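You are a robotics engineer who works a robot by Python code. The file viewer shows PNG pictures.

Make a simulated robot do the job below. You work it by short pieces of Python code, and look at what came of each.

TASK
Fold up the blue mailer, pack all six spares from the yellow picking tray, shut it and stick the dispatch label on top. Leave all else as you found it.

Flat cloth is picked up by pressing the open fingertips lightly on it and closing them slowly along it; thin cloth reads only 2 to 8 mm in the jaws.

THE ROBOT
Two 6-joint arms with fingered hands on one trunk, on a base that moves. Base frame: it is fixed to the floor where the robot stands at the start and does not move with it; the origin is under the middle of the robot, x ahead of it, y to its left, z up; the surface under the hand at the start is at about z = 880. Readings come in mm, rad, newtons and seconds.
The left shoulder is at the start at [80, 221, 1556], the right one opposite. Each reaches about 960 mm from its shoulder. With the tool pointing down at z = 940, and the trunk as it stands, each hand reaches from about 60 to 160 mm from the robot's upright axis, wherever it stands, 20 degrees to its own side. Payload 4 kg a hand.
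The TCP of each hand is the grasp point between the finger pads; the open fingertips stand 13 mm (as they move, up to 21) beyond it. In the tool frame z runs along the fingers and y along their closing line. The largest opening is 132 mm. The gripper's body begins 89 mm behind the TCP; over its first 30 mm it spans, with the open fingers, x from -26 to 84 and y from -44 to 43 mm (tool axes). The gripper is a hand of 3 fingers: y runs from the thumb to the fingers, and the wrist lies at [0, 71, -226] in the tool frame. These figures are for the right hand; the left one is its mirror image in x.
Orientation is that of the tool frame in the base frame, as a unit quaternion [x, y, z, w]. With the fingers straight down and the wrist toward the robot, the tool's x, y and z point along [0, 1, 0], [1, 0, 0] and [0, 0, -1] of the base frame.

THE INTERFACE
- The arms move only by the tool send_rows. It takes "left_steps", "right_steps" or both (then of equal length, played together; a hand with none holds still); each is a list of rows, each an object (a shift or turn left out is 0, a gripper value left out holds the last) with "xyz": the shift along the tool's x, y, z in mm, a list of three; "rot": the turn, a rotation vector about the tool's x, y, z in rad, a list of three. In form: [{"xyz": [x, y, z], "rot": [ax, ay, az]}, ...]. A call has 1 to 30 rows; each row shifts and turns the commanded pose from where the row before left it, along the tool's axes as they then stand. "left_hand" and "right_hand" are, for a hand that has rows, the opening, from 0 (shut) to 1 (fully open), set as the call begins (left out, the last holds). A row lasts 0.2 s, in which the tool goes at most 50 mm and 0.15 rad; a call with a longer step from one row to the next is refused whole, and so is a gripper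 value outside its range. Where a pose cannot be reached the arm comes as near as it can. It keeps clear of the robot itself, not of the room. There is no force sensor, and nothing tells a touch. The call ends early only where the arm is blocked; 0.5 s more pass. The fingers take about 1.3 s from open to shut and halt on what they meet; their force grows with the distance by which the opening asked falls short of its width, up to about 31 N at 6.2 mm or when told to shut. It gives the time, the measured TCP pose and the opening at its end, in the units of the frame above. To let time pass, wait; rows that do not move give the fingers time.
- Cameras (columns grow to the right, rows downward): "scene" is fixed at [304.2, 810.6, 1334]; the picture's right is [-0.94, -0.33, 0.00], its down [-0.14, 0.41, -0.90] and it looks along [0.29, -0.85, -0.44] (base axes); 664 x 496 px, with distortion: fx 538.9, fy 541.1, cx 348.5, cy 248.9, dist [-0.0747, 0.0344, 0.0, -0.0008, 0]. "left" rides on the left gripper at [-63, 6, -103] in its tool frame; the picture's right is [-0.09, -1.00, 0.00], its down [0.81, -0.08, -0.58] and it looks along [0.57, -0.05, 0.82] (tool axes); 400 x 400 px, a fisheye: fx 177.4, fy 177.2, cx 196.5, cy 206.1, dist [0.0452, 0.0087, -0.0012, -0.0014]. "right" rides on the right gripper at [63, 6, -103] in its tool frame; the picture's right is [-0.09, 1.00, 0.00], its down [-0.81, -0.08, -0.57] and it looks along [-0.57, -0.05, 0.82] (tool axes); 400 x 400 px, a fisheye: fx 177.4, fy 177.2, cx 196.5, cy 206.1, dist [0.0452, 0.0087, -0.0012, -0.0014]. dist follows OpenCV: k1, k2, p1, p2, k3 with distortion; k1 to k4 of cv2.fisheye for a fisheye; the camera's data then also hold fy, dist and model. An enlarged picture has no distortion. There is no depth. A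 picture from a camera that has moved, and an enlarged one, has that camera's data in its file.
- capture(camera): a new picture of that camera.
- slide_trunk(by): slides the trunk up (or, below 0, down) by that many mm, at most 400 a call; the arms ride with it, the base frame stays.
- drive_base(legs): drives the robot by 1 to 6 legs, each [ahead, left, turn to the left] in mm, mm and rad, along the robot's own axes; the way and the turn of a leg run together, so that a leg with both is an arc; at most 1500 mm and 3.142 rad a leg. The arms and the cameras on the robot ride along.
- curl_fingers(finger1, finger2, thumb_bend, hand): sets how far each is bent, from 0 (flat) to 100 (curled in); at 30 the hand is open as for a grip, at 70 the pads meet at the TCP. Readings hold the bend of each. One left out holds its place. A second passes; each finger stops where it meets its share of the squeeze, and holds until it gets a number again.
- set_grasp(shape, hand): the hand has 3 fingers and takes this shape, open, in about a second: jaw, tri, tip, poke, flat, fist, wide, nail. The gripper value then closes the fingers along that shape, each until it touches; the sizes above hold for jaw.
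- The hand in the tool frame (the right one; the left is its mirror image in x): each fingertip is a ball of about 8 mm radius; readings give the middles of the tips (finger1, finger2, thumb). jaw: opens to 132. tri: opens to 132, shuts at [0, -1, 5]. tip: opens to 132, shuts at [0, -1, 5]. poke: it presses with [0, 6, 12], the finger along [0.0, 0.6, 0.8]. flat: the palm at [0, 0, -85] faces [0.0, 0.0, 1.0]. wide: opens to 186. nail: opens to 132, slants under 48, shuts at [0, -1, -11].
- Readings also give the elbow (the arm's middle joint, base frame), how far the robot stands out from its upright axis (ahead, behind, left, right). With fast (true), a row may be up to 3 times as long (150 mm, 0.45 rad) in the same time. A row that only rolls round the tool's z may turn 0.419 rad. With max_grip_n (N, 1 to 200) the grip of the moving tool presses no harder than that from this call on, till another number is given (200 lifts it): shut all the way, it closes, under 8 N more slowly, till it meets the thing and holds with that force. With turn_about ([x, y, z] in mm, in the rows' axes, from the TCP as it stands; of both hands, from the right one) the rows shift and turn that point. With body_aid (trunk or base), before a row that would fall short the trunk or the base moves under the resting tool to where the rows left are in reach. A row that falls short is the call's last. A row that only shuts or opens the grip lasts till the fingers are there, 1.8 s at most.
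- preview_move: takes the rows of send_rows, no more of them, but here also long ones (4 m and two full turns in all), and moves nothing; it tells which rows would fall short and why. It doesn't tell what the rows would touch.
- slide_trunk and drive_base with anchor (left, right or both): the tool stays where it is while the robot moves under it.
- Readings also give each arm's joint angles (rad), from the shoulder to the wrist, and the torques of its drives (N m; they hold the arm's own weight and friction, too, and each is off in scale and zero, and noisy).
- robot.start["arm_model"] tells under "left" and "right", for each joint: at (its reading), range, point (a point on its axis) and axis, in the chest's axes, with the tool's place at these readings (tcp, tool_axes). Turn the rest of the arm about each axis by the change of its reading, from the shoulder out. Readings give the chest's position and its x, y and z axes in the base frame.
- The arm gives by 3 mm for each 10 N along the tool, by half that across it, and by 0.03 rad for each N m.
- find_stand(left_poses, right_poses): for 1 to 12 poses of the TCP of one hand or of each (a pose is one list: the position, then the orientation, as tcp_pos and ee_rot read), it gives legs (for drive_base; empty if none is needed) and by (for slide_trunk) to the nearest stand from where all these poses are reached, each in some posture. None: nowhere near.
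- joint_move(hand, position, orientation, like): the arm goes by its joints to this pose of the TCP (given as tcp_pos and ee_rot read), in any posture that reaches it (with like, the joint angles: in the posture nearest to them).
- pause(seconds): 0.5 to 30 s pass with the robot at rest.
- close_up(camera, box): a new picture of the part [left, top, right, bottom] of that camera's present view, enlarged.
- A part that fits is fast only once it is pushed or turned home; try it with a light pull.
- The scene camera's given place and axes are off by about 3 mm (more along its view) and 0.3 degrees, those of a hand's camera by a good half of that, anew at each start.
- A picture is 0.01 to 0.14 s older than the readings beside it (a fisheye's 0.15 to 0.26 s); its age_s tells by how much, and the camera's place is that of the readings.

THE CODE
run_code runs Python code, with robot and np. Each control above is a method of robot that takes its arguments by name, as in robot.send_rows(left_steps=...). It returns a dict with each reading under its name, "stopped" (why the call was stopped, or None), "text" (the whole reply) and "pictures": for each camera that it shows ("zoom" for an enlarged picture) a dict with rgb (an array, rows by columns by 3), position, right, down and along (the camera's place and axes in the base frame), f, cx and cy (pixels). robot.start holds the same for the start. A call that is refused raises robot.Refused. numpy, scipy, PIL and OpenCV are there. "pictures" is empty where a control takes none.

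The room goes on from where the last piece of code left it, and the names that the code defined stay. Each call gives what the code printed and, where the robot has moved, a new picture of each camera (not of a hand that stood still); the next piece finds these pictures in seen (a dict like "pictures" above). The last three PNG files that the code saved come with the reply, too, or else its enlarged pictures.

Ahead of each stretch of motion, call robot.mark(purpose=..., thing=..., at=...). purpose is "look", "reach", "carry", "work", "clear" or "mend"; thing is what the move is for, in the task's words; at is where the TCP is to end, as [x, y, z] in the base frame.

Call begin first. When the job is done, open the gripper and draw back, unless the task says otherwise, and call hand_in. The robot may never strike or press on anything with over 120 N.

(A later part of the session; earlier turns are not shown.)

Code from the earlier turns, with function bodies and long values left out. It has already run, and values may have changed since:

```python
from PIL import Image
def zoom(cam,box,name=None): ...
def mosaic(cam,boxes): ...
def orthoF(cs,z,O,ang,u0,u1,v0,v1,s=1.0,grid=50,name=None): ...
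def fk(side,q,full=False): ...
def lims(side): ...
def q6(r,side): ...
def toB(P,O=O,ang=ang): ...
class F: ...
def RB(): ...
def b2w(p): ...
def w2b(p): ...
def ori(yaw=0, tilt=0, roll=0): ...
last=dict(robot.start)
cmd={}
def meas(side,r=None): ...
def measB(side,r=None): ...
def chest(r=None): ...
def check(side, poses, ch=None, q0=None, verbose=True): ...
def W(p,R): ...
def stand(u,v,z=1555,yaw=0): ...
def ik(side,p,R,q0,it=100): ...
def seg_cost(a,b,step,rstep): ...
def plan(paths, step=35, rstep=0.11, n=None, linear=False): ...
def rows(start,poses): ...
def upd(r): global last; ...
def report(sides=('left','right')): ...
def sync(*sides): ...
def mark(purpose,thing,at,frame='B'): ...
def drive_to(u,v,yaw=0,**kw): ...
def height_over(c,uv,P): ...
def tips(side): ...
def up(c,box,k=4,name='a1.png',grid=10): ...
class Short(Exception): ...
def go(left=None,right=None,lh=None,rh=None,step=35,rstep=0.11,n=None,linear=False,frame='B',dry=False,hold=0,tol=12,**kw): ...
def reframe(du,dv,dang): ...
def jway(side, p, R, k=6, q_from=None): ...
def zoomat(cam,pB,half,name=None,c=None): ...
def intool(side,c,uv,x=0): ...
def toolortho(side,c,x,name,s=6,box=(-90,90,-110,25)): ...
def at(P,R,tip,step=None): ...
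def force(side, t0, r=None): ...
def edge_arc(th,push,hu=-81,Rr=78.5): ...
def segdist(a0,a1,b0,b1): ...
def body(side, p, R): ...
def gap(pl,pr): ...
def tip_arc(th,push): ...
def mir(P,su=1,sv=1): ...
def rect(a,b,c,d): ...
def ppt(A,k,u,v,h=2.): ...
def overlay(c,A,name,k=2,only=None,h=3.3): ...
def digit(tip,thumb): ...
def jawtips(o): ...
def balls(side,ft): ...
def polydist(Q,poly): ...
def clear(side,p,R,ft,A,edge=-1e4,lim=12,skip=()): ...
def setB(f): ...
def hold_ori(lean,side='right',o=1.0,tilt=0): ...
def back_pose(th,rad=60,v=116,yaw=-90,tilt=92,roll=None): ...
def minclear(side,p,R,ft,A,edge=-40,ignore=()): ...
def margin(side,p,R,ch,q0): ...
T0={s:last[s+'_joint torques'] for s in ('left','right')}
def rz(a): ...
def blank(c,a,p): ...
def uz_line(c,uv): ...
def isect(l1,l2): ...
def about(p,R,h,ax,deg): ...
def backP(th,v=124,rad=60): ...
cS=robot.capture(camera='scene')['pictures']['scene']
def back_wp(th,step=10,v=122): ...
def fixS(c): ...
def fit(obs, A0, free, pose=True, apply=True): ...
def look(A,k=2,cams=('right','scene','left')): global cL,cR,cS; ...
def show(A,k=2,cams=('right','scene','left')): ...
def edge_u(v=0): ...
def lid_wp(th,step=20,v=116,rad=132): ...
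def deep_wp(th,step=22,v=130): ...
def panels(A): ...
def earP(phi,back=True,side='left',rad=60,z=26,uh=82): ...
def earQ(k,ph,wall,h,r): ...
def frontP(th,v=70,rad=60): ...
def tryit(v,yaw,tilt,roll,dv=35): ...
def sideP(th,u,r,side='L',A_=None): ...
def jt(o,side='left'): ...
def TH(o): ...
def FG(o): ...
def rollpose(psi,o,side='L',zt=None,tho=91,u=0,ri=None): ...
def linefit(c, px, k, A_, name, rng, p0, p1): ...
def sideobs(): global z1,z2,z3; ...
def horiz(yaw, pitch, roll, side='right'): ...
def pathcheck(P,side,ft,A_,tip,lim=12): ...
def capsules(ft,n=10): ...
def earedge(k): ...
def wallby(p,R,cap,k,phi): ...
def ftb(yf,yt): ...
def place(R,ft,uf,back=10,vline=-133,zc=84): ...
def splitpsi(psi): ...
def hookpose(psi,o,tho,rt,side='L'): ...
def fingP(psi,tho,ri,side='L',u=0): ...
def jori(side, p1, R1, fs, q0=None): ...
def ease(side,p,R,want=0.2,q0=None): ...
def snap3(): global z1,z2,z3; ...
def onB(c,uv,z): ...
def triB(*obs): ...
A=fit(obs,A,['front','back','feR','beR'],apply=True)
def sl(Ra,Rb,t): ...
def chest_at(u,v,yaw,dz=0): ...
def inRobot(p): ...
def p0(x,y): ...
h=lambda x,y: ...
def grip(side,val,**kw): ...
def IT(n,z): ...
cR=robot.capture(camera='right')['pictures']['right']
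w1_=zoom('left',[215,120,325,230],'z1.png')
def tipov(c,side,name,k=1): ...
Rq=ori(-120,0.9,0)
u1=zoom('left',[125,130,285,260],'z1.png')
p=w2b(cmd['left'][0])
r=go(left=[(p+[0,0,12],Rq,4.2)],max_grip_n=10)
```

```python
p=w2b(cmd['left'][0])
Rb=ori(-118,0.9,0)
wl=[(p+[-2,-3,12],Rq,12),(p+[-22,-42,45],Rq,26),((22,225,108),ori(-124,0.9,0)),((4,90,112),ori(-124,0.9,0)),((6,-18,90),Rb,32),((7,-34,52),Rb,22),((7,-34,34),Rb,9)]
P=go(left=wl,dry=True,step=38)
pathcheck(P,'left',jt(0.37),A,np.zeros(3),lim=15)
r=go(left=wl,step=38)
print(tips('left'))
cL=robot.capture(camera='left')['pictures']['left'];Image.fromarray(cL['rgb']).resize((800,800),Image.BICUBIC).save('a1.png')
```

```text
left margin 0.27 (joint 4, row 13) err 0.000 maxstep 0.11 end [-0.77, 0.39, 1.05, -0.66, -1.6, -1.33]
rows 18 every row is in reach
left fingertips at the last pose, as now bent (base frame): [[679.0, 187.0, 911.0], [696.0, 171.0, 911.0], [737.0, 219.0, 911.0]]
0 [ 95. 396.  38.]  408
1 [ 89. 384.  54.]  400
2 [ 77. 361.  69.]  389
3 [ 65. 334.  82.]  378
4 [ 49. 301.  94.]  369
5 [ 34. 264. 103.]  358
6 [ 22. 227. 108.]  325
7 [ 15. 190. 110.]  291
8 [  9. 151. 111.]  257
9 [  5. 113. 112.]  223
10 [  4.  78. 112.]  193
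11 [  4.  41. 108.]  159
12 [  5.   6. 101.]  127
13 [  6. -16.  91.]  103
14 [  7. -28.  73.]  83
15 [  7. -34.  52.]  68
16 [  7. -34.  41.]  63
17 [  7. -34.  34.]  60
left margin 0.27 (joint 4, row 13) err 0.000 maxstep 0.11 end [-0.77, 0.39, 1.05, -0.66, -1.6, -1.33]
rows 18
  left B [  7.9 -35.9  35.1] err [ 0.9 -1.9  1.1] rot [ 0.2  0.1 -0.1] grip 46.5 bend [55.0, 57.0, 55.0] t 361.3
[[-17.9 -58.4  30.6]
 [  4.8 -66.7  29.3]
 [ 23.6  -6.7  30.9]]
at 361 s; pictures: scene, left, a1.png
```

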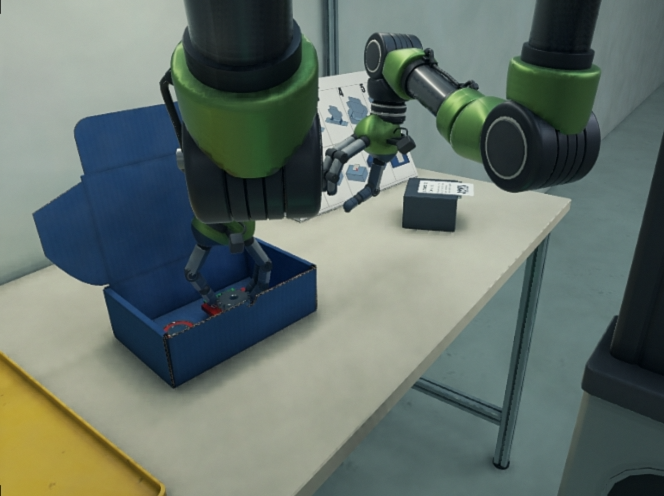

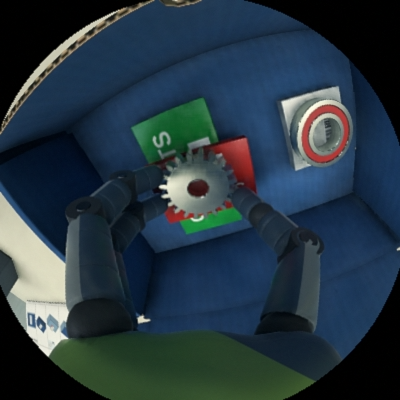

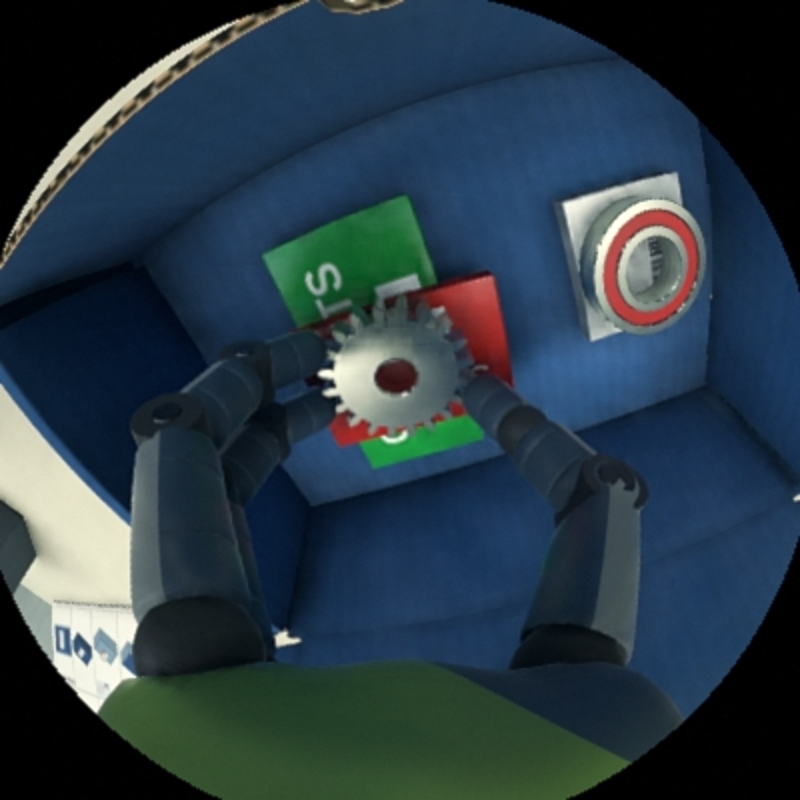

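```python
print('bearing top',onB(cL,[h(652,264)],26))
BEAR=onB(cL,[h(652,264)],26)[0]
Rr=ori(-138,0.9,0)
wl=[((7,-34,37),Rb,3),((6,-28,72),Rb,28),((0,35,112),ori(-122,0.9,0)),((-10,210,112),ori(-130,0.9,0)),(IT('ring',66)+[2,-30,0],Rr),(IT('ring',22)+[-1,-1,0],Rr,26)]
mark('reach','green ring in the yellow picking tray',IT('ring',17))
r=go(left=wl,step=47,rstep=0.14,lh=0.5)
T0['left']=r['left_joint torques'];print(tips('left'))
u1=zoom('left',[125,130,285,260],'z1.png')
```

```text
bearing top [[-1.1 67.  26. ]]
left margin 0.27 (joint 4, row 3) err 0.000 maxstep 0.19 end [0.34, -0.04, 1.57, -0.26, -0.89, -2.73]
rows 16
  left B [-34.4 424.1  23.9] err [-0.9 -0.4  1.9] rot [ 0.2 -0.2  0.1] grip 64.7 bend [50.0, 50.0, 50.0] t 365.5
[[-73.3 404.5  19.3]
 [-56.9 387.6  18. ]
 [ -3.6 451.9  18.9]]
at 366 s; pictures: scene, left, z1.png
```

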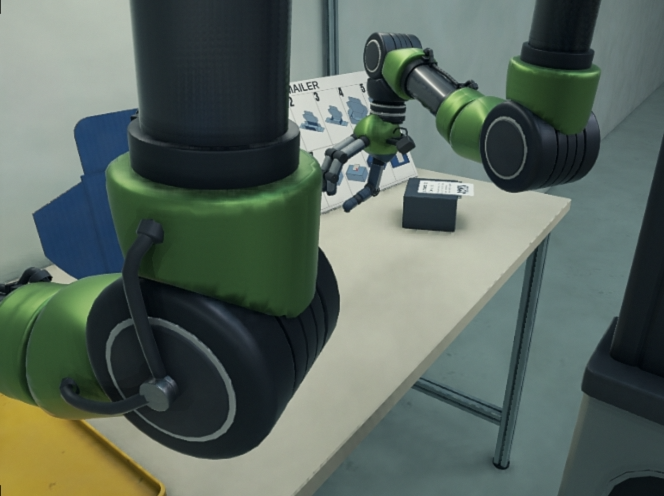

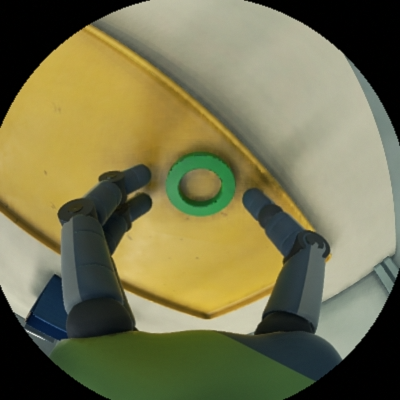

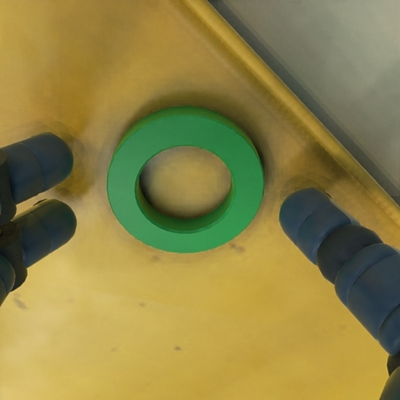

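```python
r=go(left=[(IT('ring',14.3)+[0,0,0],Rr,5)])
print(force('left',T0['left']),tips('left'))
r=go(left=[(IT('ring',14.5)+[0,0,0],Rr)],n=1,hold=2,lh=0,max_grip_n=14)
print(force('left',T0['left']),tips('left'))
u1=zoom('left',[125,130,285,260],'z1.png')
```

```text
left margin 0.28 (joint 5, row 0) err 0.000 maxstep 0.01 end [0.34, -0.03, 1.54, -0.27, -0.87, -2.71]
rows 2
  left B [-33.3 422.9  17.9] err [-0.8 -2.6  3.6] rot [ 0.2 -0.2  0.1] grip 64.9 bend [50.0, 50.0, 50.0] t 366.5
[-0.6 -0.4  4.1] [[-72.2 403.4  13.3]
 [-55.8 386.5  12. ]
 [ -2.4 450.8  12.9]]
left margin 0.29 (joint 5, row 0) err 0.000 maxstep 0.00 end [0.34, -0.03, 1.54, -0.27, -0.87, -2.71]
rows 3
  left B [-33.  423.3  18.2] err [-0.5 -2.2  3.7] rot [ 0.3 -0.3  0.1] grip 47.4 bend [56.0, 57.0, 55.0] t 367.8
[-1.1 -0.8  5.7] [[-64.2 410.6  14. ]
 [-46.8 394.5  12.5]
 [ -8.  446.6  14.3]]
at 368 s; pictures: scene, left, z1.png
```

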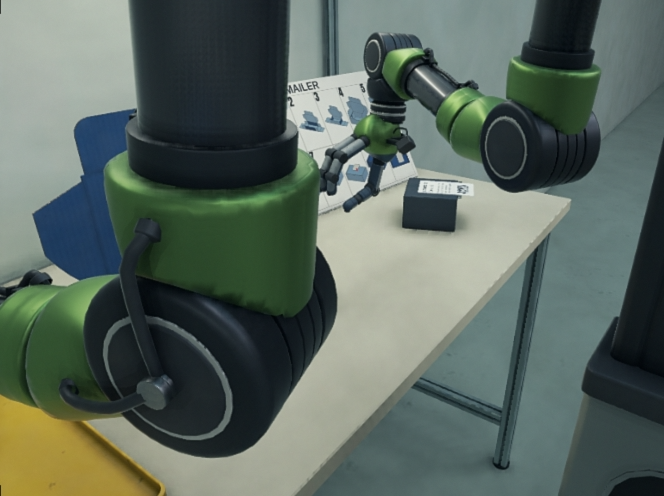

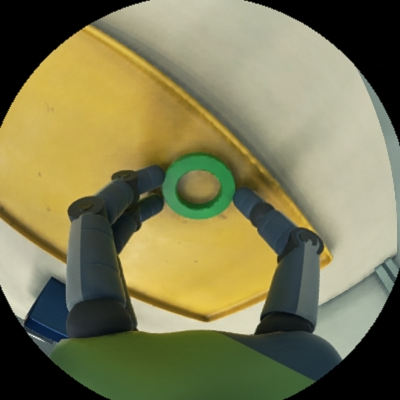

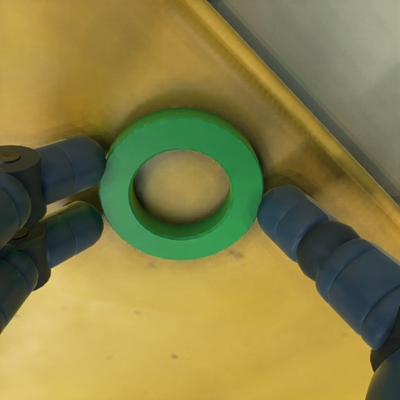

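```python
p=w2b(cmd['left'][0])
mark('carry','green ring into the blue mailer',(-2,67,40))
r=go(left=[(p+[0,0,12],Rr,4.2)],max_grip_n=7)
g=r['left_grip_width'];print(g,force('left',T0['left']))
Rb=ori(-155,0.9,0)
wl=[(p+[0,-3,24],Rr,12),(p+[5,-45,58],Rr,28),((-14,235,108),ori(-142,0.9,0)),((-5,120,112),ori(-150,0.9,0)),((-2,71,88),Rb,28),((-2,68,56),Rb,22),((-2,68,39),Rb,9)]
if g>43.5:
    r=go(left=wl,step=40)
    print(tips('left'))
cL=robot.capture(camera='left')['pictures']['left'];Image.fromarray(cL['rgb']).resize((800,800),Image.BICUBIC).save('a1.png')
```

```text
left margin 0.28 (joint 5, row 2) err 0.000 maxstep 0.01 end [0.34, -0.04, 1.58, -0.26, -0.91, -2.72]
rows 3
  left B [-34.  423.9  26.9] err [-1.5 -1.6  0.4] rot [ 0.2 -0.2  0.4] grip 44.9 bend [56.0, 57.0, 56.0] t 368.8
44.9 [-0.2  0.1  0.2]
left margin 0.28 (joint 5, row 0) err 0.000 maxstep 0.12 end [-0.58, 0.07, 1.5, -0.58, -1.19, -2.08]
rows 15
  left B [-1.4 65.1 40.2] err [ 0.6 -2.9  1.2] rot [-0.1 -0.1  0.3] grip 44.7 bend [56.0, 57.0, 56.0] t 372.3
[[-35.   62.1  36.1]
 [-22.5  42.1  35.1]
 [ 27.7  79.2  35.8]]
at 372 s; pictures: scene, left, a1.png
```

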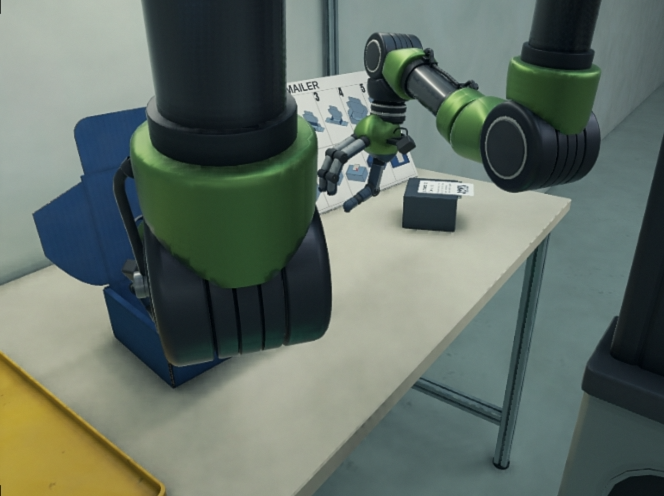

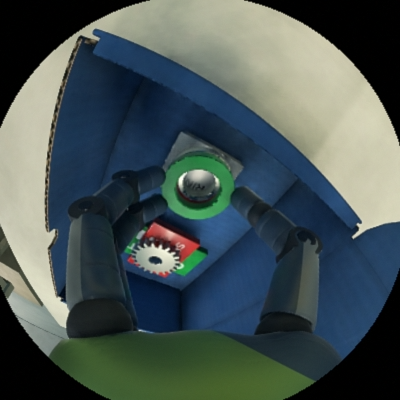

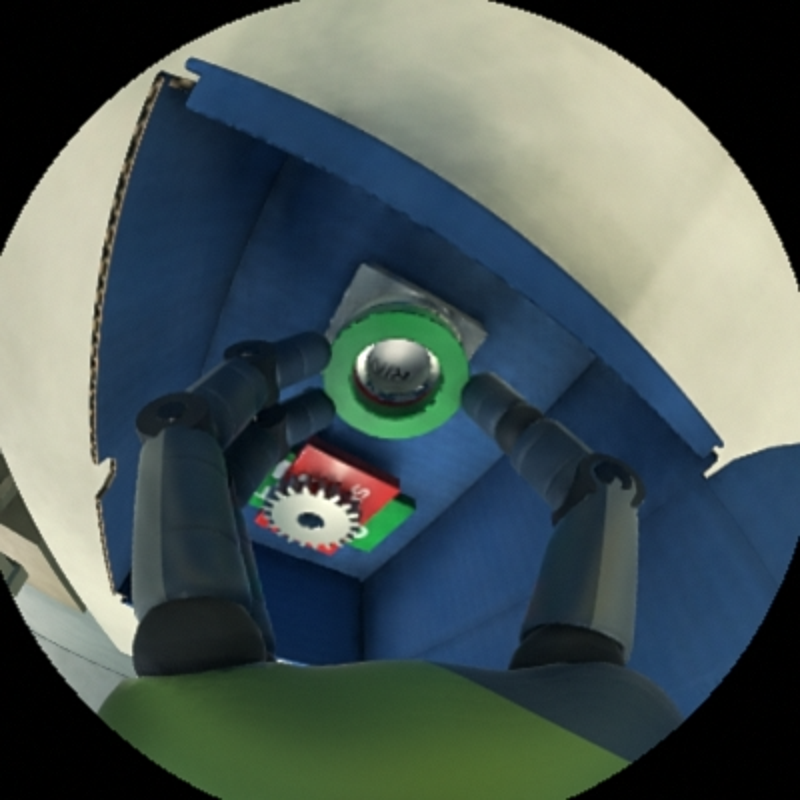

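```python
def wingpose(side,Aa,gam,tau,s=114,d=40,opt=1):
    sv=1 if side=='left' else -1;k='wL' if sv>0 else 'wR'
    Rp,t=panels(Aa)[k]
    P=Rp@np.array([160+s,sv*(115+d),1.5])+t
    g,ta=np.radians([gam,tau])
    z=np.array([-np.cos(g),-sv*np.sin(g),0]);n=np.array([0,0,1.])
    z2=z*np.cos(ta)+n*np.sin(ta);y=(n*np.cos(ta)-z*np.sin(ta))*opt
    R=Rp@np.c_[np.cross(y,z2),y,z2]
    return P-R@np.array([0,0,4.3]),R
def AA(al,om,back=86): return {**A,'back':back,'lid':180-al-back,'wL':om,'wR':om}
def scan(st,gam,t0,t1,opt=1,als=(98,98,98,98,80,64,48),oms=(0,32,64,95,95,93,92)):
    ch=chest_at(*st) if st else chest();out={}
    for side in ('left','right'):
        q=np.array([0,0.2,1.6,0,-1.5,-2.4 if opt==1 else 0])*([1]*6);ms=[]
        for al,om in zip(als,oms):
            tau=t0+(t1-t0)*min(om/92,1)
            p,R=wingpose(side,AA(al,om),gam,tau,opt=opt)
            if not ms: q[5]=-2.4 if opt==1 else 0
            m,q=margin(side,p,R,ch,q);ms.append(round(float(m),2))
        out[side]=ms
    return out
for gam in (0,15,30):
    for t0,t1 in ((-15,15),(0,20),(-25,10)):
        print(gam,t0,t1,scan(None,gam,t0,t1))
print(q6(last,'left'),q6(last,'right'))
```

```text
0 -15 15 {'left': [0.05, 0.47, 0.11, -0.15, 0.03, 0.33, 0.56], 'right': [-0.01, 0.45, 0.09, -0.18, 0.03, 0.35, 0.48]}
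0 0 20 {'left': [0.01, 0.36, 0.09, -0.13, 0.07, 0.39, 0.54], 'right': [-0.04, 0.33, 0.06, -0.17, 0.06, 0.42, 0.46]}
0 -25 10 {'left': [0.09, 0.55, 0.13, -0.16, 0.0, 0.27, 0.55], 'right': [0.02, 0.55, 0.11, -0.19, -0.0, 0.29, 0.5]}
15 -15 15 {'left': [0.07, 0.6, 0.26, -0.0, 0.25, 0.53, 0.63], 'right': [0.01, 0.59, 0.25, -0.02, 0.27, 0.44, 0.56]}
15 0 20 {'left': [0.03, 0.48, 0.24, 0.02, 0.31, 0.51, 0.62], 'right': [-0.02, 0.45, 0.23, 0.01, 0.32, 0.42, 0.55]}
15 -25 10 {'left': [0.12, 0.69, 0.27, -0.03, 0.2, 0.48, 0.66], 'right': [0.03, 0.59, 0.27, -0.04, 0.21, 0.46, 0.59]}
30 -15 15 {'left': [0.07, 0.66, 0.48, 0.19, 0.49, 0.58, 0.75], 'right': [0.01, 0.56, 0.49, 0.2, 0.45, 0.5, 0.64]}
30 0 20 {'left': [0.03, 0.6, 0.48, 0.24, 0.52, 0.56, 0.72], 'right': [-0.02, 0.54, 0.47, 0.24, 0.43, 0.49, 0.61]}
30 -25 10 {'left': [0.12, 0.62, 0.48, 0.15, 0.41, 0.61, 0.75], 'right': [0.03, 0.52, 0.49, 0.15, 0.43, 0.53, 0.68]}
[-0.6  0.1  1.5 -0.6 -1.2 -2.1] [ 0.5 -0.   1.9  0.1 -1.9 -1.8]
at 372 s; pictures: none, as the robot has not moved
```

```python
z1=zoom('scene',[20,85,300,295],'z1.png')
z2=zoom('right',[160,55,385,280],'z2.png')
look(A,cams=('right',))
```

```text
at 372 s; pictures: z1.png, z2.png, a1.png
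```

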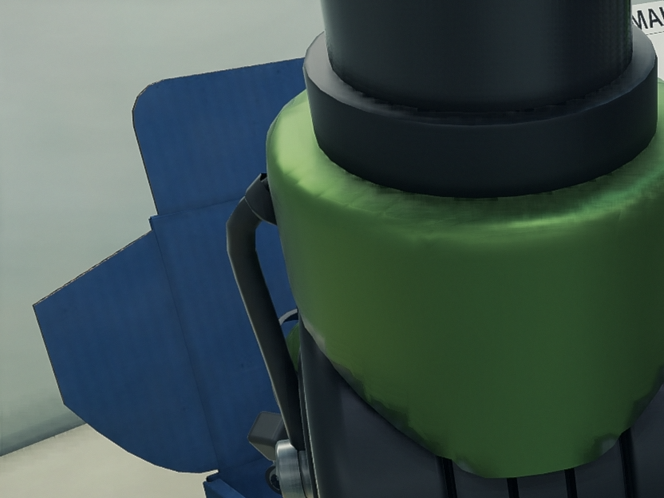

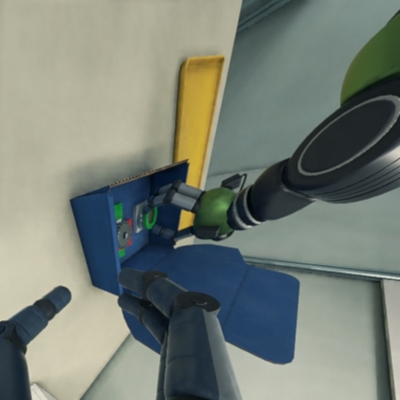

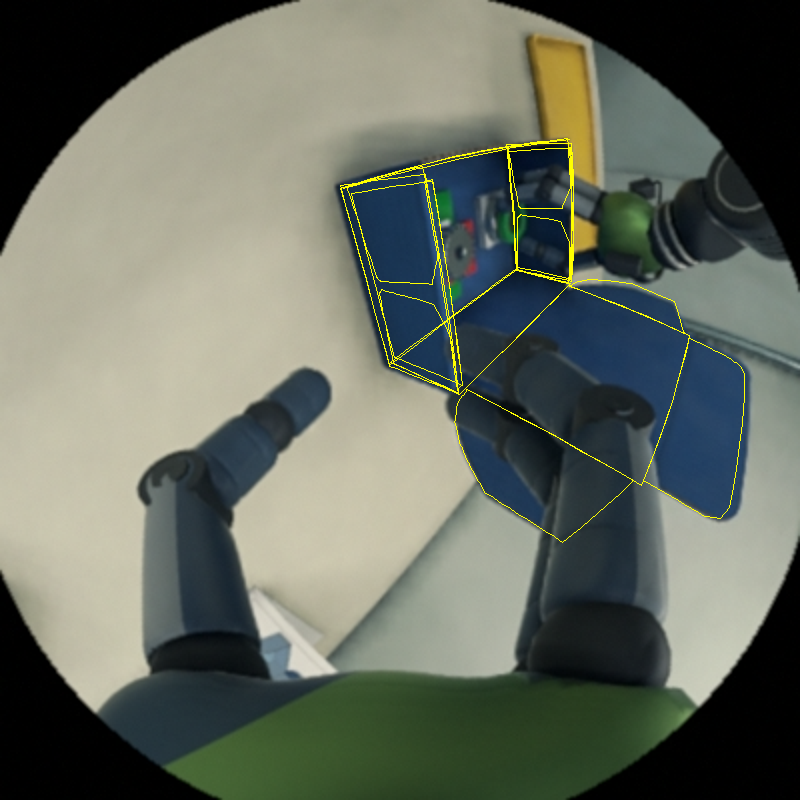

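```python
A.update(wL=0,wR=0)
GAM=30
def pre(side,back=55,om=10,tau=-8):
    p0_,_=wingpose(side,AA(98,0),GAM,tau);_,R=wingpose(side,AA(98,om),GAM,tau)
    return p0_-back*R[:,2],R
pl,Rl=pre('left');prr,Rr_=pre('right');print(pl,Rl,prr,Rr_)
RL0=RB().T@cmd['left'][1];RR0=RB().T@cmd['right'][1]
wl=[((-2,68,43),RL0,3),((-3,72,90),RL0,30),((8,125,165),sl(RL0,Rl,0.4)),((50,185,228),sl(RL0,Rl,0.8)),(pl,Rl)]
wr=[((-28,-234,153),sl(RR0,Rr_,0.1)),((-18,-230,170),sl(RR0,Rr_,0.25)),((12,-218,205),sl(RR0,Rr_,0.55)),((55,-202,235),sl(RR0,Rr_,0.85)),(prr,Rr_)]
P=go(left=wl,right=wr,dry=True,step=45,rstep=0.14)
pathcheck(P,'left',jt(0.5),A,np.zeros(3),lim=20)
pathcheck(P,'right',jt(0.5),A,np.zeros(3),lim=20)
```

```text
[ 97.2 182.6 245.8] [[ 0.2 -1.   0.1]
 [-0.9 -0.2 -0.5]
 [ 0.5  0.  -0.9]] [  97.2 -182.6  245.8] [[-0.2 -1.   0.1]
 [-0.9  0.2  0.5]
 [-0.5  0.  -0.9]]
left margin 0.24 (joint 5, row 11) err 0.000 maxstep 0.12 end [0.01, 0.18, 1.88, 0.27, -1.29, -2.76]
right margin 0.18 (joint 5, row 11) err 0.000 maxstep 0.10 end [0.23, 0.12, 1.97, 0.32, -1.33, -2.82]
rows 12 every row is in reach
left fingertips at the last pose, as now bent (base frame): [[847.0, 376.0, 1118.0], [846.0, 355.0, 1129.0], [908.0, 357.0, 1124.0]]
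right fingertips at the last pose, as now bent (base frame): [[707.0, 37.0, 1117.0], [721.0, 54.0, 1128.0], [759.0, 11.0, 1123.0]]
0 [-2. 68. 41.] th0-iL:15 th0-sL:16 th1-iL:16 th1-sL:17 f11-front:19 f12-front:20 184
1 [-2. 69. 53.] th1-iL:17 th1-sL:18 th2-iL:19 th0-iL:20 184
2 [-3. 71. 85.] th2-iL:20 191
3 [ -3.  79. 109.]  210
4 [ -0.  94. 130.]  239
5 [  4. 113. 151.]  270
6 [ 10. 130. 171.]  288
7 [ 18. 149. 190.]  305
8 [ 30. 168. 209.]  323
9 [ 46. 183. 225.] th2-wL:14 335
10 [ 68. 187. 237.]  335
11 [ 97. 183. 246.]  321
0 [ -29. -234.  152.]  184
1 [ -26. -233.  157.]  184
2 [ -19. -231.  168.]  191
3 [ -12. -228.  178.]  210
4 [  -4. -224.  188.]  239
5 [   5. -221.  198.]  270
6 [  15. -217.  208.]  288
7 [  25. -213.  217.]  305
8 [  37. -209.  225.]  323
9 [  51. -204.  233.]  335
10 [  71. -195.  240.]  335
11 [  97. -183.  246.]  321
at 372 s; pictures: scene
```

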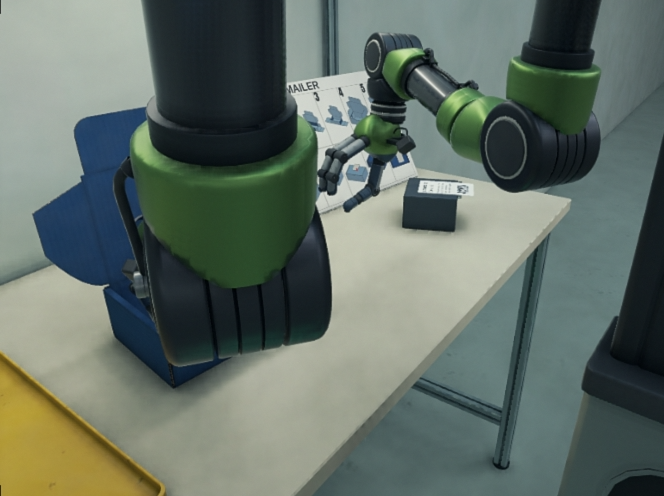

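```python
mark('reach','side wings of the blue mailer lid',pl)
r=go(left=wl,right=wr,step=45,rstep=0.14,lh=0.5,rh=0.5,max_grip_n=24)
look(A)
```

```text
left margin 0.24 (joint 5, row 11) err 0.000 maxstep 0.12 end [0.01, 0.18, 1.88, 0.27, -1.29, -2.76]
right margin 0.18 (joint 5, row 11) err 0.000 maxstep 0.10 end [0.23, 0.12, 1.97, 0.32, -1.33, -2.82]
rows 12
  left B [ 97.3 180.9 246.3] err [ 0.1 -1.7  0.5] rot [ 0.1 -0.2  0.2] grip 65.7 bend [50.0, 50.0, 50.0] t 375.2
  right B [  97.2 -183.2  245. ] err [ 0.  -0.6 -0.8] rot [-0.1  0.1  0.4] grip 65.4 bend [50.0, 50.0, 50.0] t 375.2
at 375 s; pictures: scene, right, left, a1.png, a2.png, a3.png
```

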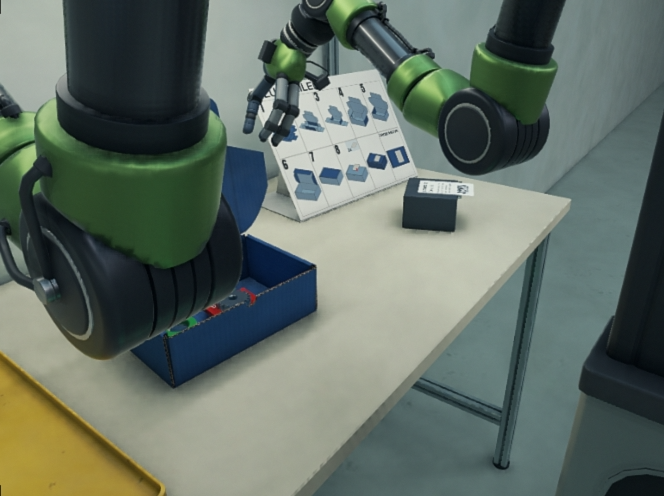

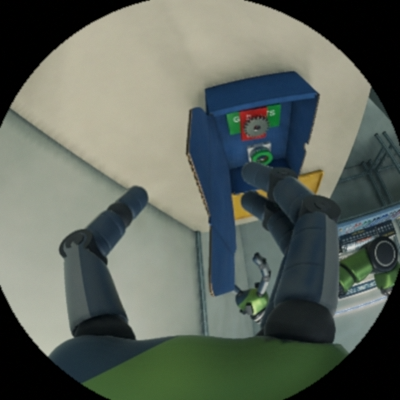

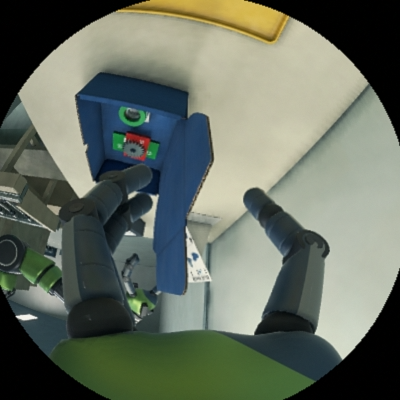

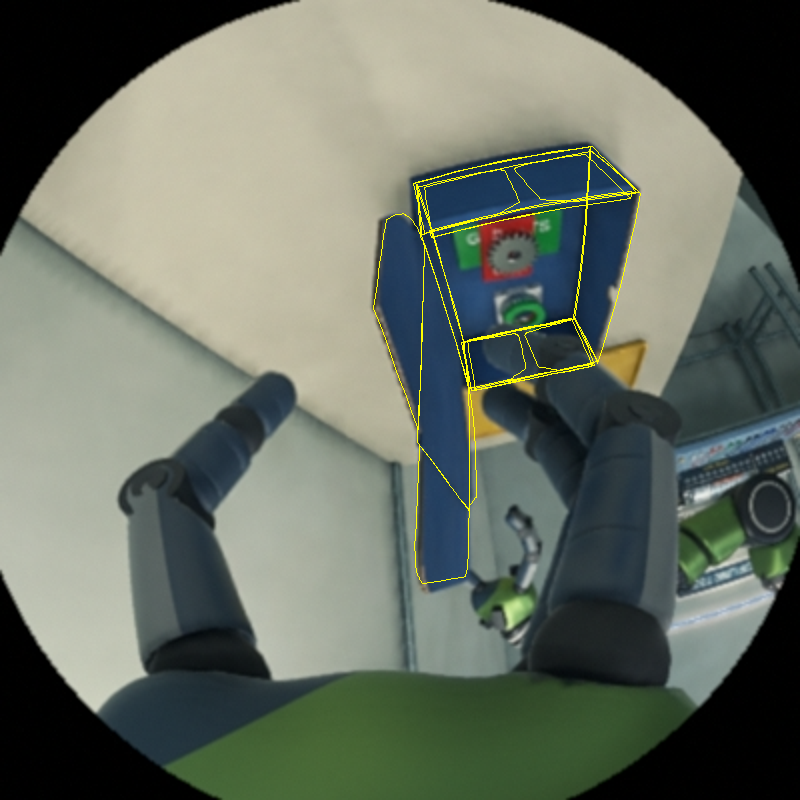

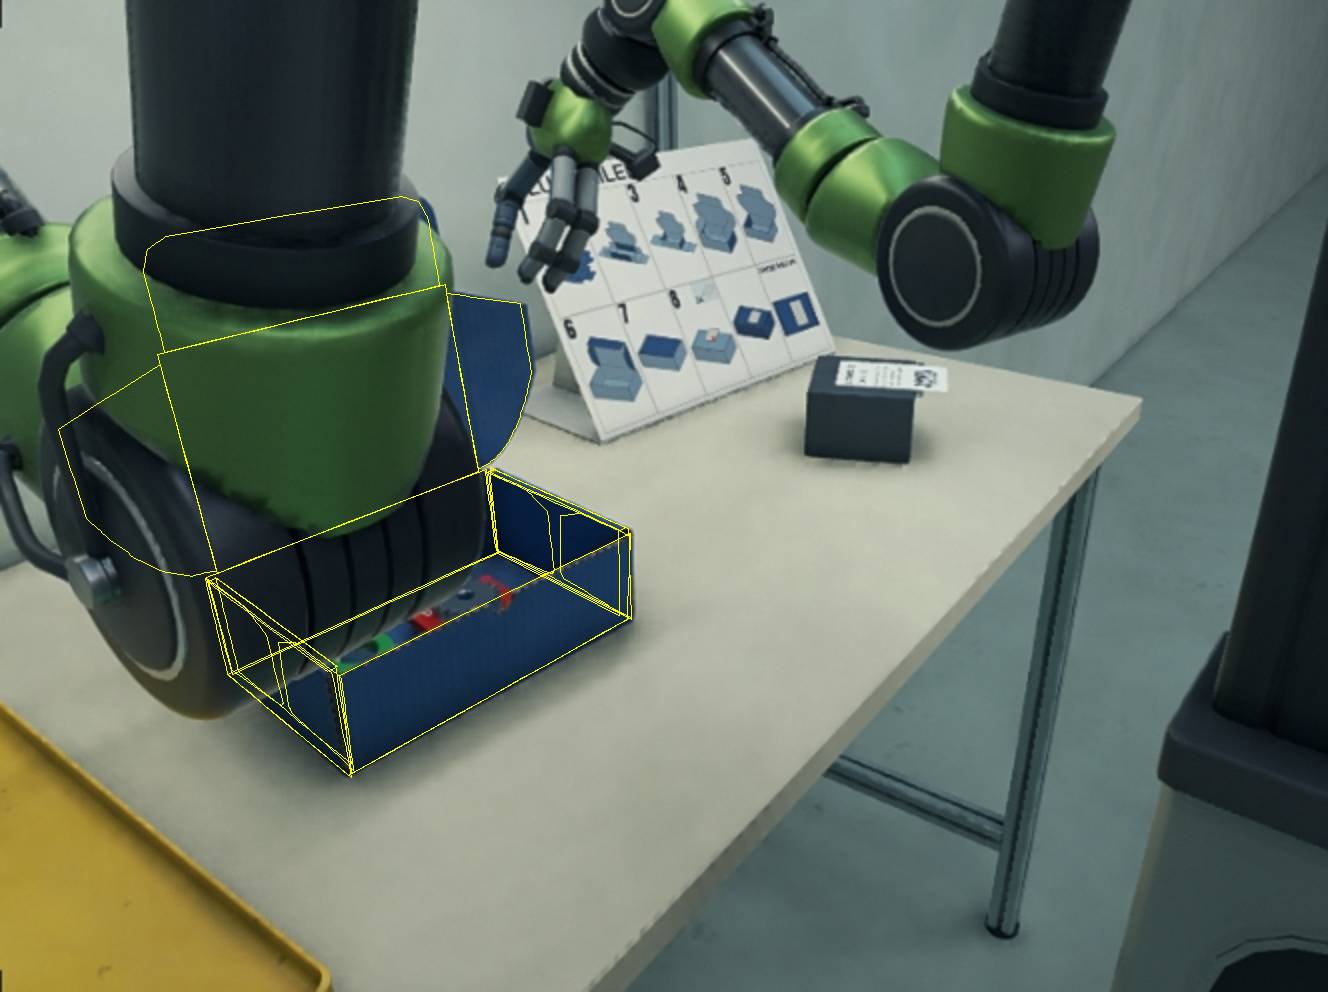

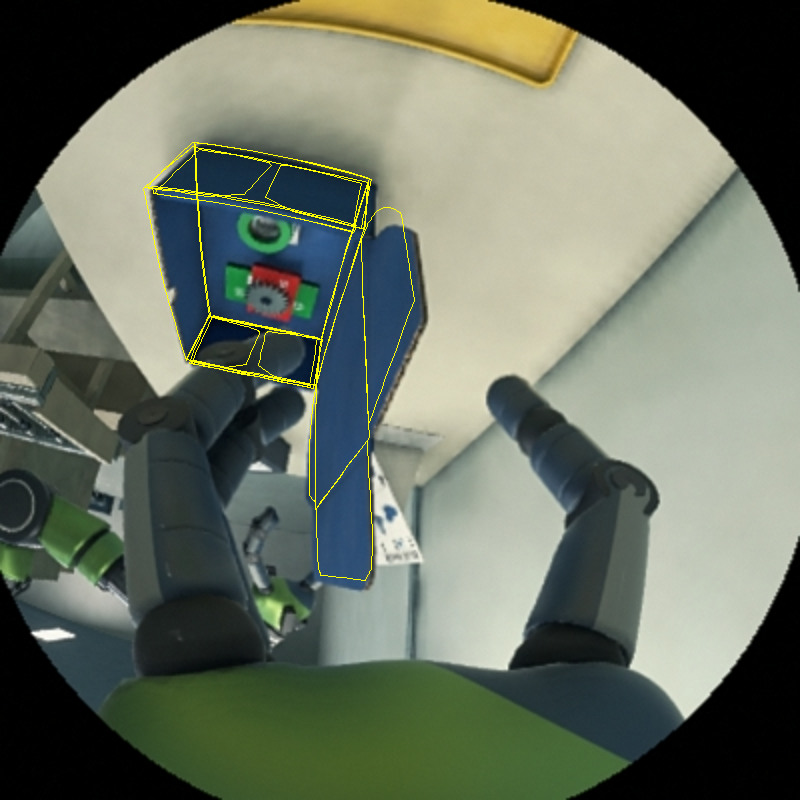

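```python
obs=[(cR,2,(372,309),'wR',287,-186,1.5),(cR,2,(385,217),'wR',227,-186,1.5),(cR,2,(640,193),'front',-160,-123,0),(cR,2,(598,364),'front',-160,123,0),(cR,2,(411,179),'oR',81,-127,0),(cR,2,(590,143),'oR',-81,-127,0),
 (cL,2,(427,321),'wL',287,186,1.5),(cL,2,(418,232),'wL',227,186,1.5),(cL,2,(151,189),'front',-160,123,0),(cL,2,(188,362),'front',-160,-123,0),(cL,2,(376,184),'oL',81,127,0),
 (cR,2,(425,590),'flap',389,-95,1.5),(cL,2,(366,589),'flap',389,95,1.5),
 (cS,2,(528,304),'wR',287,-186,1.5),(cS,2,(351,775),'oL',-81,127,0),(cS,2,(633,619),'oR',-81,-127,0)]
A=fit(obs,A,['front','lid','wL','wR'],apply=True)
show(A,2,('right','left'))
```

```text
pose [ 3.3 -3.2 -0.8] {'back': 86.1, 'lid': -2.4, 'beL': 90, 'wL': -4.6, 'front': 86.4, 'feL': 90, 'oL': 90, 'sL': 90, 'iL': 90, 'feR': 90, 'beR': 90, 'oR': 90, 'sR': 90, 'iR': 90, 'wR': 0.1} res [3.8 2.5 1.6 4.4 2.  0.9 3.7 3.2 1.6 1.3 2.1 3.2 4.6 1.5 4.7 2.7]
at 375 s; pictures: a1.png, a2.png
```

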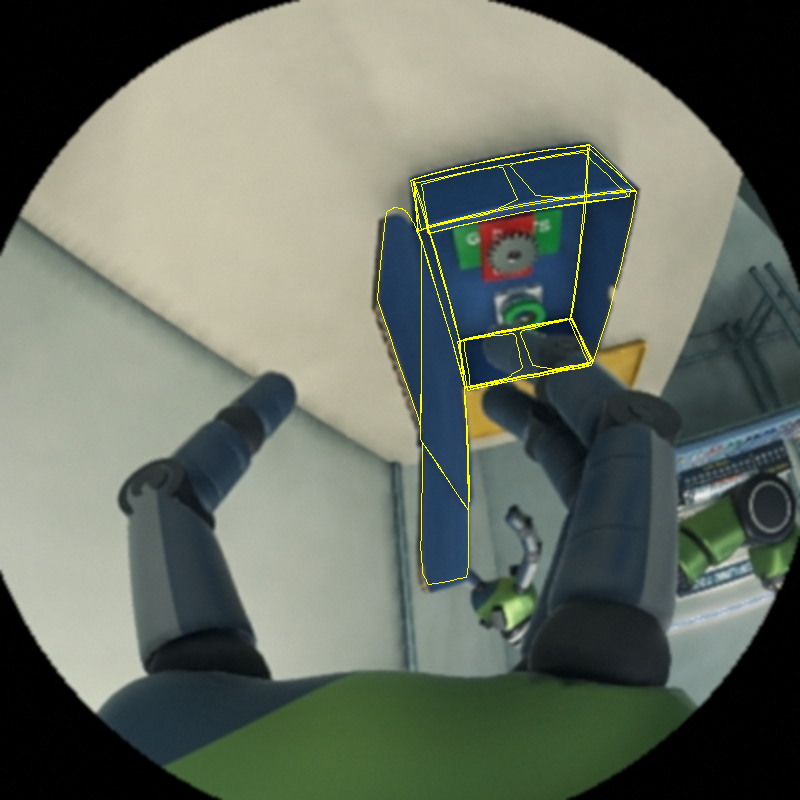

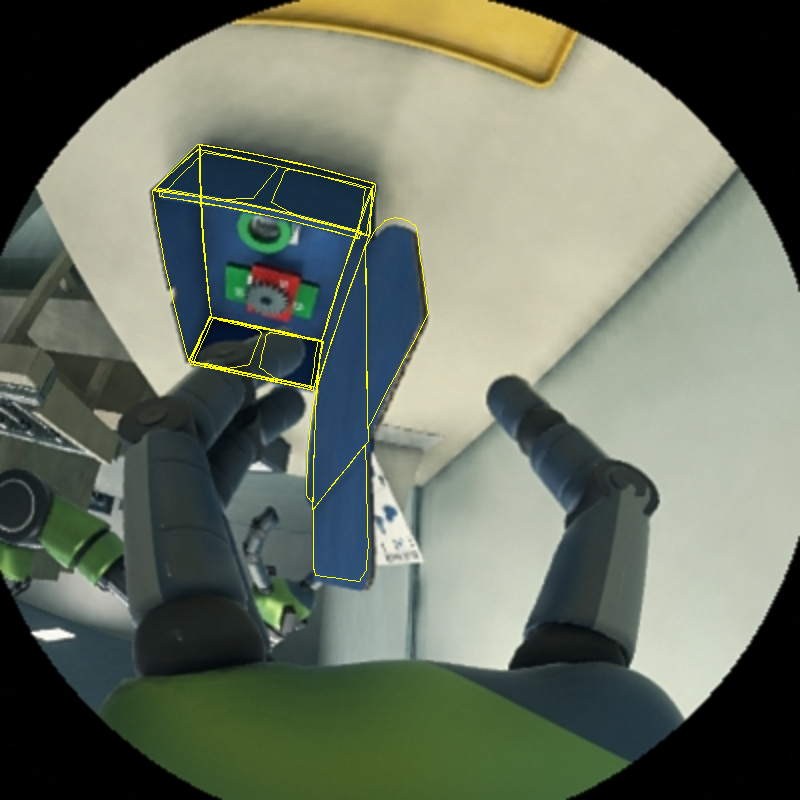

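```python
AL0=96.3
W_={}
for s_ in ('left','right'):
    p0_,_=wingpose(s_,AA(AL0,0),GAM,-4);_,R=wingpose(s_,AA(AL0,6),GAM,-4)
    W_[s_]=[(p0_,R,18)]
P=go(left=W_['left'],right=W_['right'],dry=True)
pathcheck(P,'left',jt(0.5),A,np.zeros(3),lim=15)
mark('reach','side wings of the blue mailer lid',W_['left'][0][0])
r=go(left=W_['left'],right=W_['right'])
T0={s_:r[s_+'_joint torques'] for s_ in ('left','right')}
r=upd(robot.send_rows(left_steps=[{'xyz':[0,0,0]}],right_steps=[{'xyz':[0,0,0]}],left_hand=0,right_hand=0,max_grip_n=24))
report();print(tips('left'),tips('right'))
look(A,cams=('right','left'))
```

```text
left margin 0.14 (joint 5, row 3) err 0.000 maxstep 0.05 end [-0.03, 0.2, 1.72, 0.35, -1.2, -2.86]
right margin 0.09 (joint 5, row 3) err 0.000 maxstep 0.04 end [0.21, 0.11, 1.83, 0.4, -1.25, -2.92]
rows 4 every row is in reach
left fingertips at the last pose, as now bent (base frame): [[836.0, 351.0, 1072.0], [830.0, 330.0, 1082.0], [913.0, 319.0, 1075.0]]
right fingertips at the last pose, as now bent (base frame): [[707.0, 59.0, 1070.0], [718.0, 77.0, 1082.0], [783.0, 25.0, 1073.0]]
0 [ 93. 180. 234.]  310
1 [ 95. 172. 222.]  299
2 [ 98. 165. 210.]  288
3 [100. 157. 198.]  278
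left margin 0.14 (joint 5, row 3) err 0.000 maxstep 0.05 end [-0.03, 0.2, 1.72, 0.35, -1.2, -2.86]
right margin 0.09 (joint 5, row 3) err 0.000 maxstep 0.04 end [0.21, 0.11, 1.83, 0.4, -1.25, -2.92]
rows 4
  left B [ 99.6 155.  198.9] err [ 0.  -2.1  1.1] rot [ 0.1 -0.1 -0. ] grip 65.7 bend [50.0, 50.0, 50.0] t 376.8
  right B [  99.5 -158.4  198.7] err [-0.1 -1.3  0.9] rot [ 0.2 -0.2 -0. ] grip 65.4 bend [50.0, 50.0, 50.0] t 376.8
  left B [ 99.5 154.6 198.4] err [-0.1 -2.6  0.6] rot [ 0.   0.  -0.1] grip 0.0 bend [71.0, 70.0, 71.0] t 380.3
  right B [  99.5 -158.3  198.5] err [-0.1 -1.2  0.7] rot [ 0.1 -0.2  0.1] grip 0.2 bend [70.0, 70.0, 70.0] t 380.3
[[ 92.2 161.7 188.2]
 [ 93.9 140.7 200.7]
 [106.3 154.3 195.8]] [[  90.9 -166.2  189.3]
 [  93.6 -143.8  198.9]
 [ 105.7 -158.   194.6]]
at 380 s; pictures: scene, right, left, a1.png, a2.png
```

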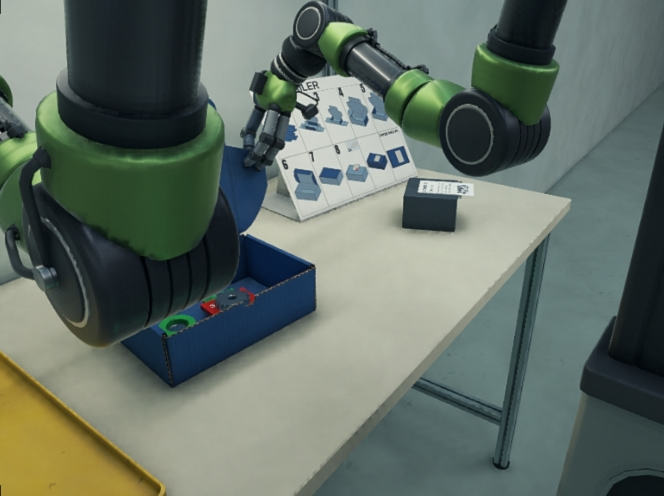

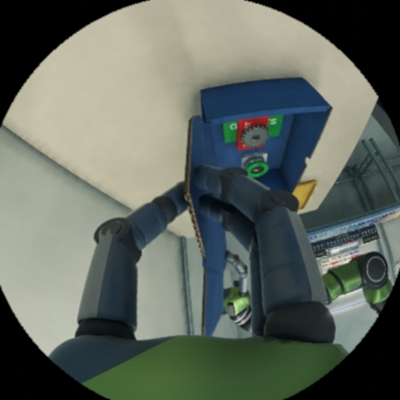

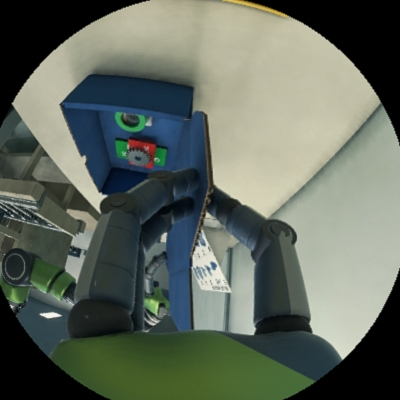

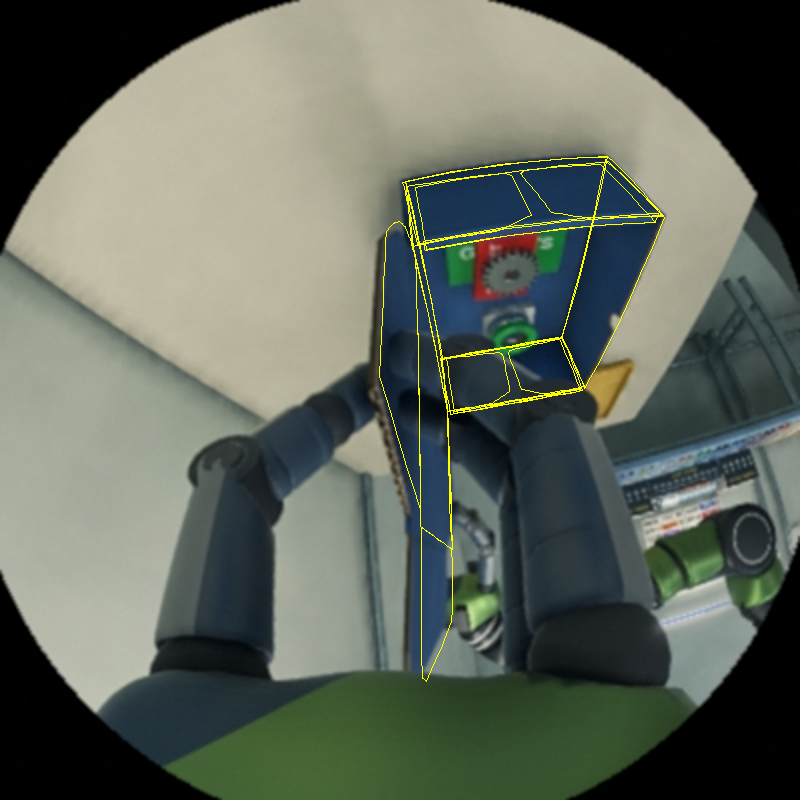

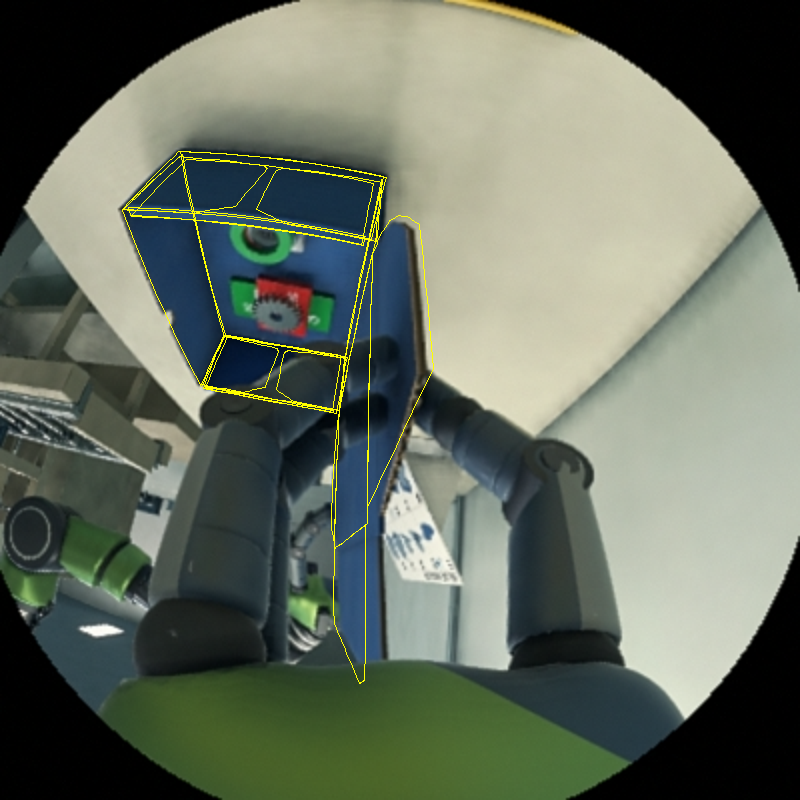

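```python
oms=(18,32,46,60,74,86,95)
W_={s_:[wingpose(s_,AA(AL0+1,om),GAM,-4+24*om/95) for om in oms] for s_ in ('left','right')}
P=go(left=W_['left'],right=W_['right'],dry=True,rstep=0.13)
print([gap(a,b)[0] for a,b in zip(P['left'],P['right'])])
print(clear('left',*W_['left'][-1],last['left_fingertips'],AA(AL0+1,95),lim=25))
mark('work','side wings of the blue mailer lid, folded in',W_['left'][-1][0])
r=go(left=W_['left'],right=W_['right'],rstep=0.13)
print(force('left',T0['left']),force('right',T0['right']))
look(AA(AL0+1,95))
```

```text
left margin 0.25 (joint 4, row 10) err 0.000 maxstep 0.15 end [-0.38, 0.13, 1.89, -0.49, -1.76, -1.28]
right margin 0.24 (joint 5, row 0) err 0.000 maxstep 0.15 end [-0.17, 0.02, 2.02, -0.48, -1.76, -1.31]
rows 11 every row is in reach
left fingertips at the last pose, as now bent (base frame): [[807.0, 305.0, 1078.0], [827.0, 296.0, 1088.0], [822.0, 313.0, 1080.0]]
right fingertips at the last pose, as now bent (base frame): [[721.0, 113.0, 1078.0], [742.0, 104.0, 1085.0], [727.0, 96.0, 1078.0]]
[269, 257, 246, 233, 219, 205, 185, 158, 131, 104, 77]
f12-wL:-4 f22-wL:-3 th2-wL:-2 f11-wL:5 f21-wL:7 th1-wL:17
left margin 0.25 (joint 4, row 10) err 0.000 maxstep 0.15 end [-0.38, 0.13, 1.89, -0.49, -1.76, -1.28]
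right margin 0.24 (joint 5, row 0) err 0.000 maxstep 0.15 end [-0.17, 0.02, 2.02, -0.48, -1.76, -1.31]
rows 11
  left B [ 59.5 113.5 204.4] err [-0.2  0.2  1.7] rot [ 0.1 -0.3  0.5] grip 0.0 bend [70.0, 70.0, 72.0] t 383.1
  right B [  58.6 -116.4  203.4] err [-1.1 -3.1  0.7] rot [-0.1 -0.3 -0.1] grip 0.2 bend [70.0, 70.0, 71.0] t 383.1
[ 0.7  0.4 -2.3] [ 0.5 -0.2 -1.1]
at 383 s; pictures: scene, right, left, a1.png, a2.png, a3.png
```

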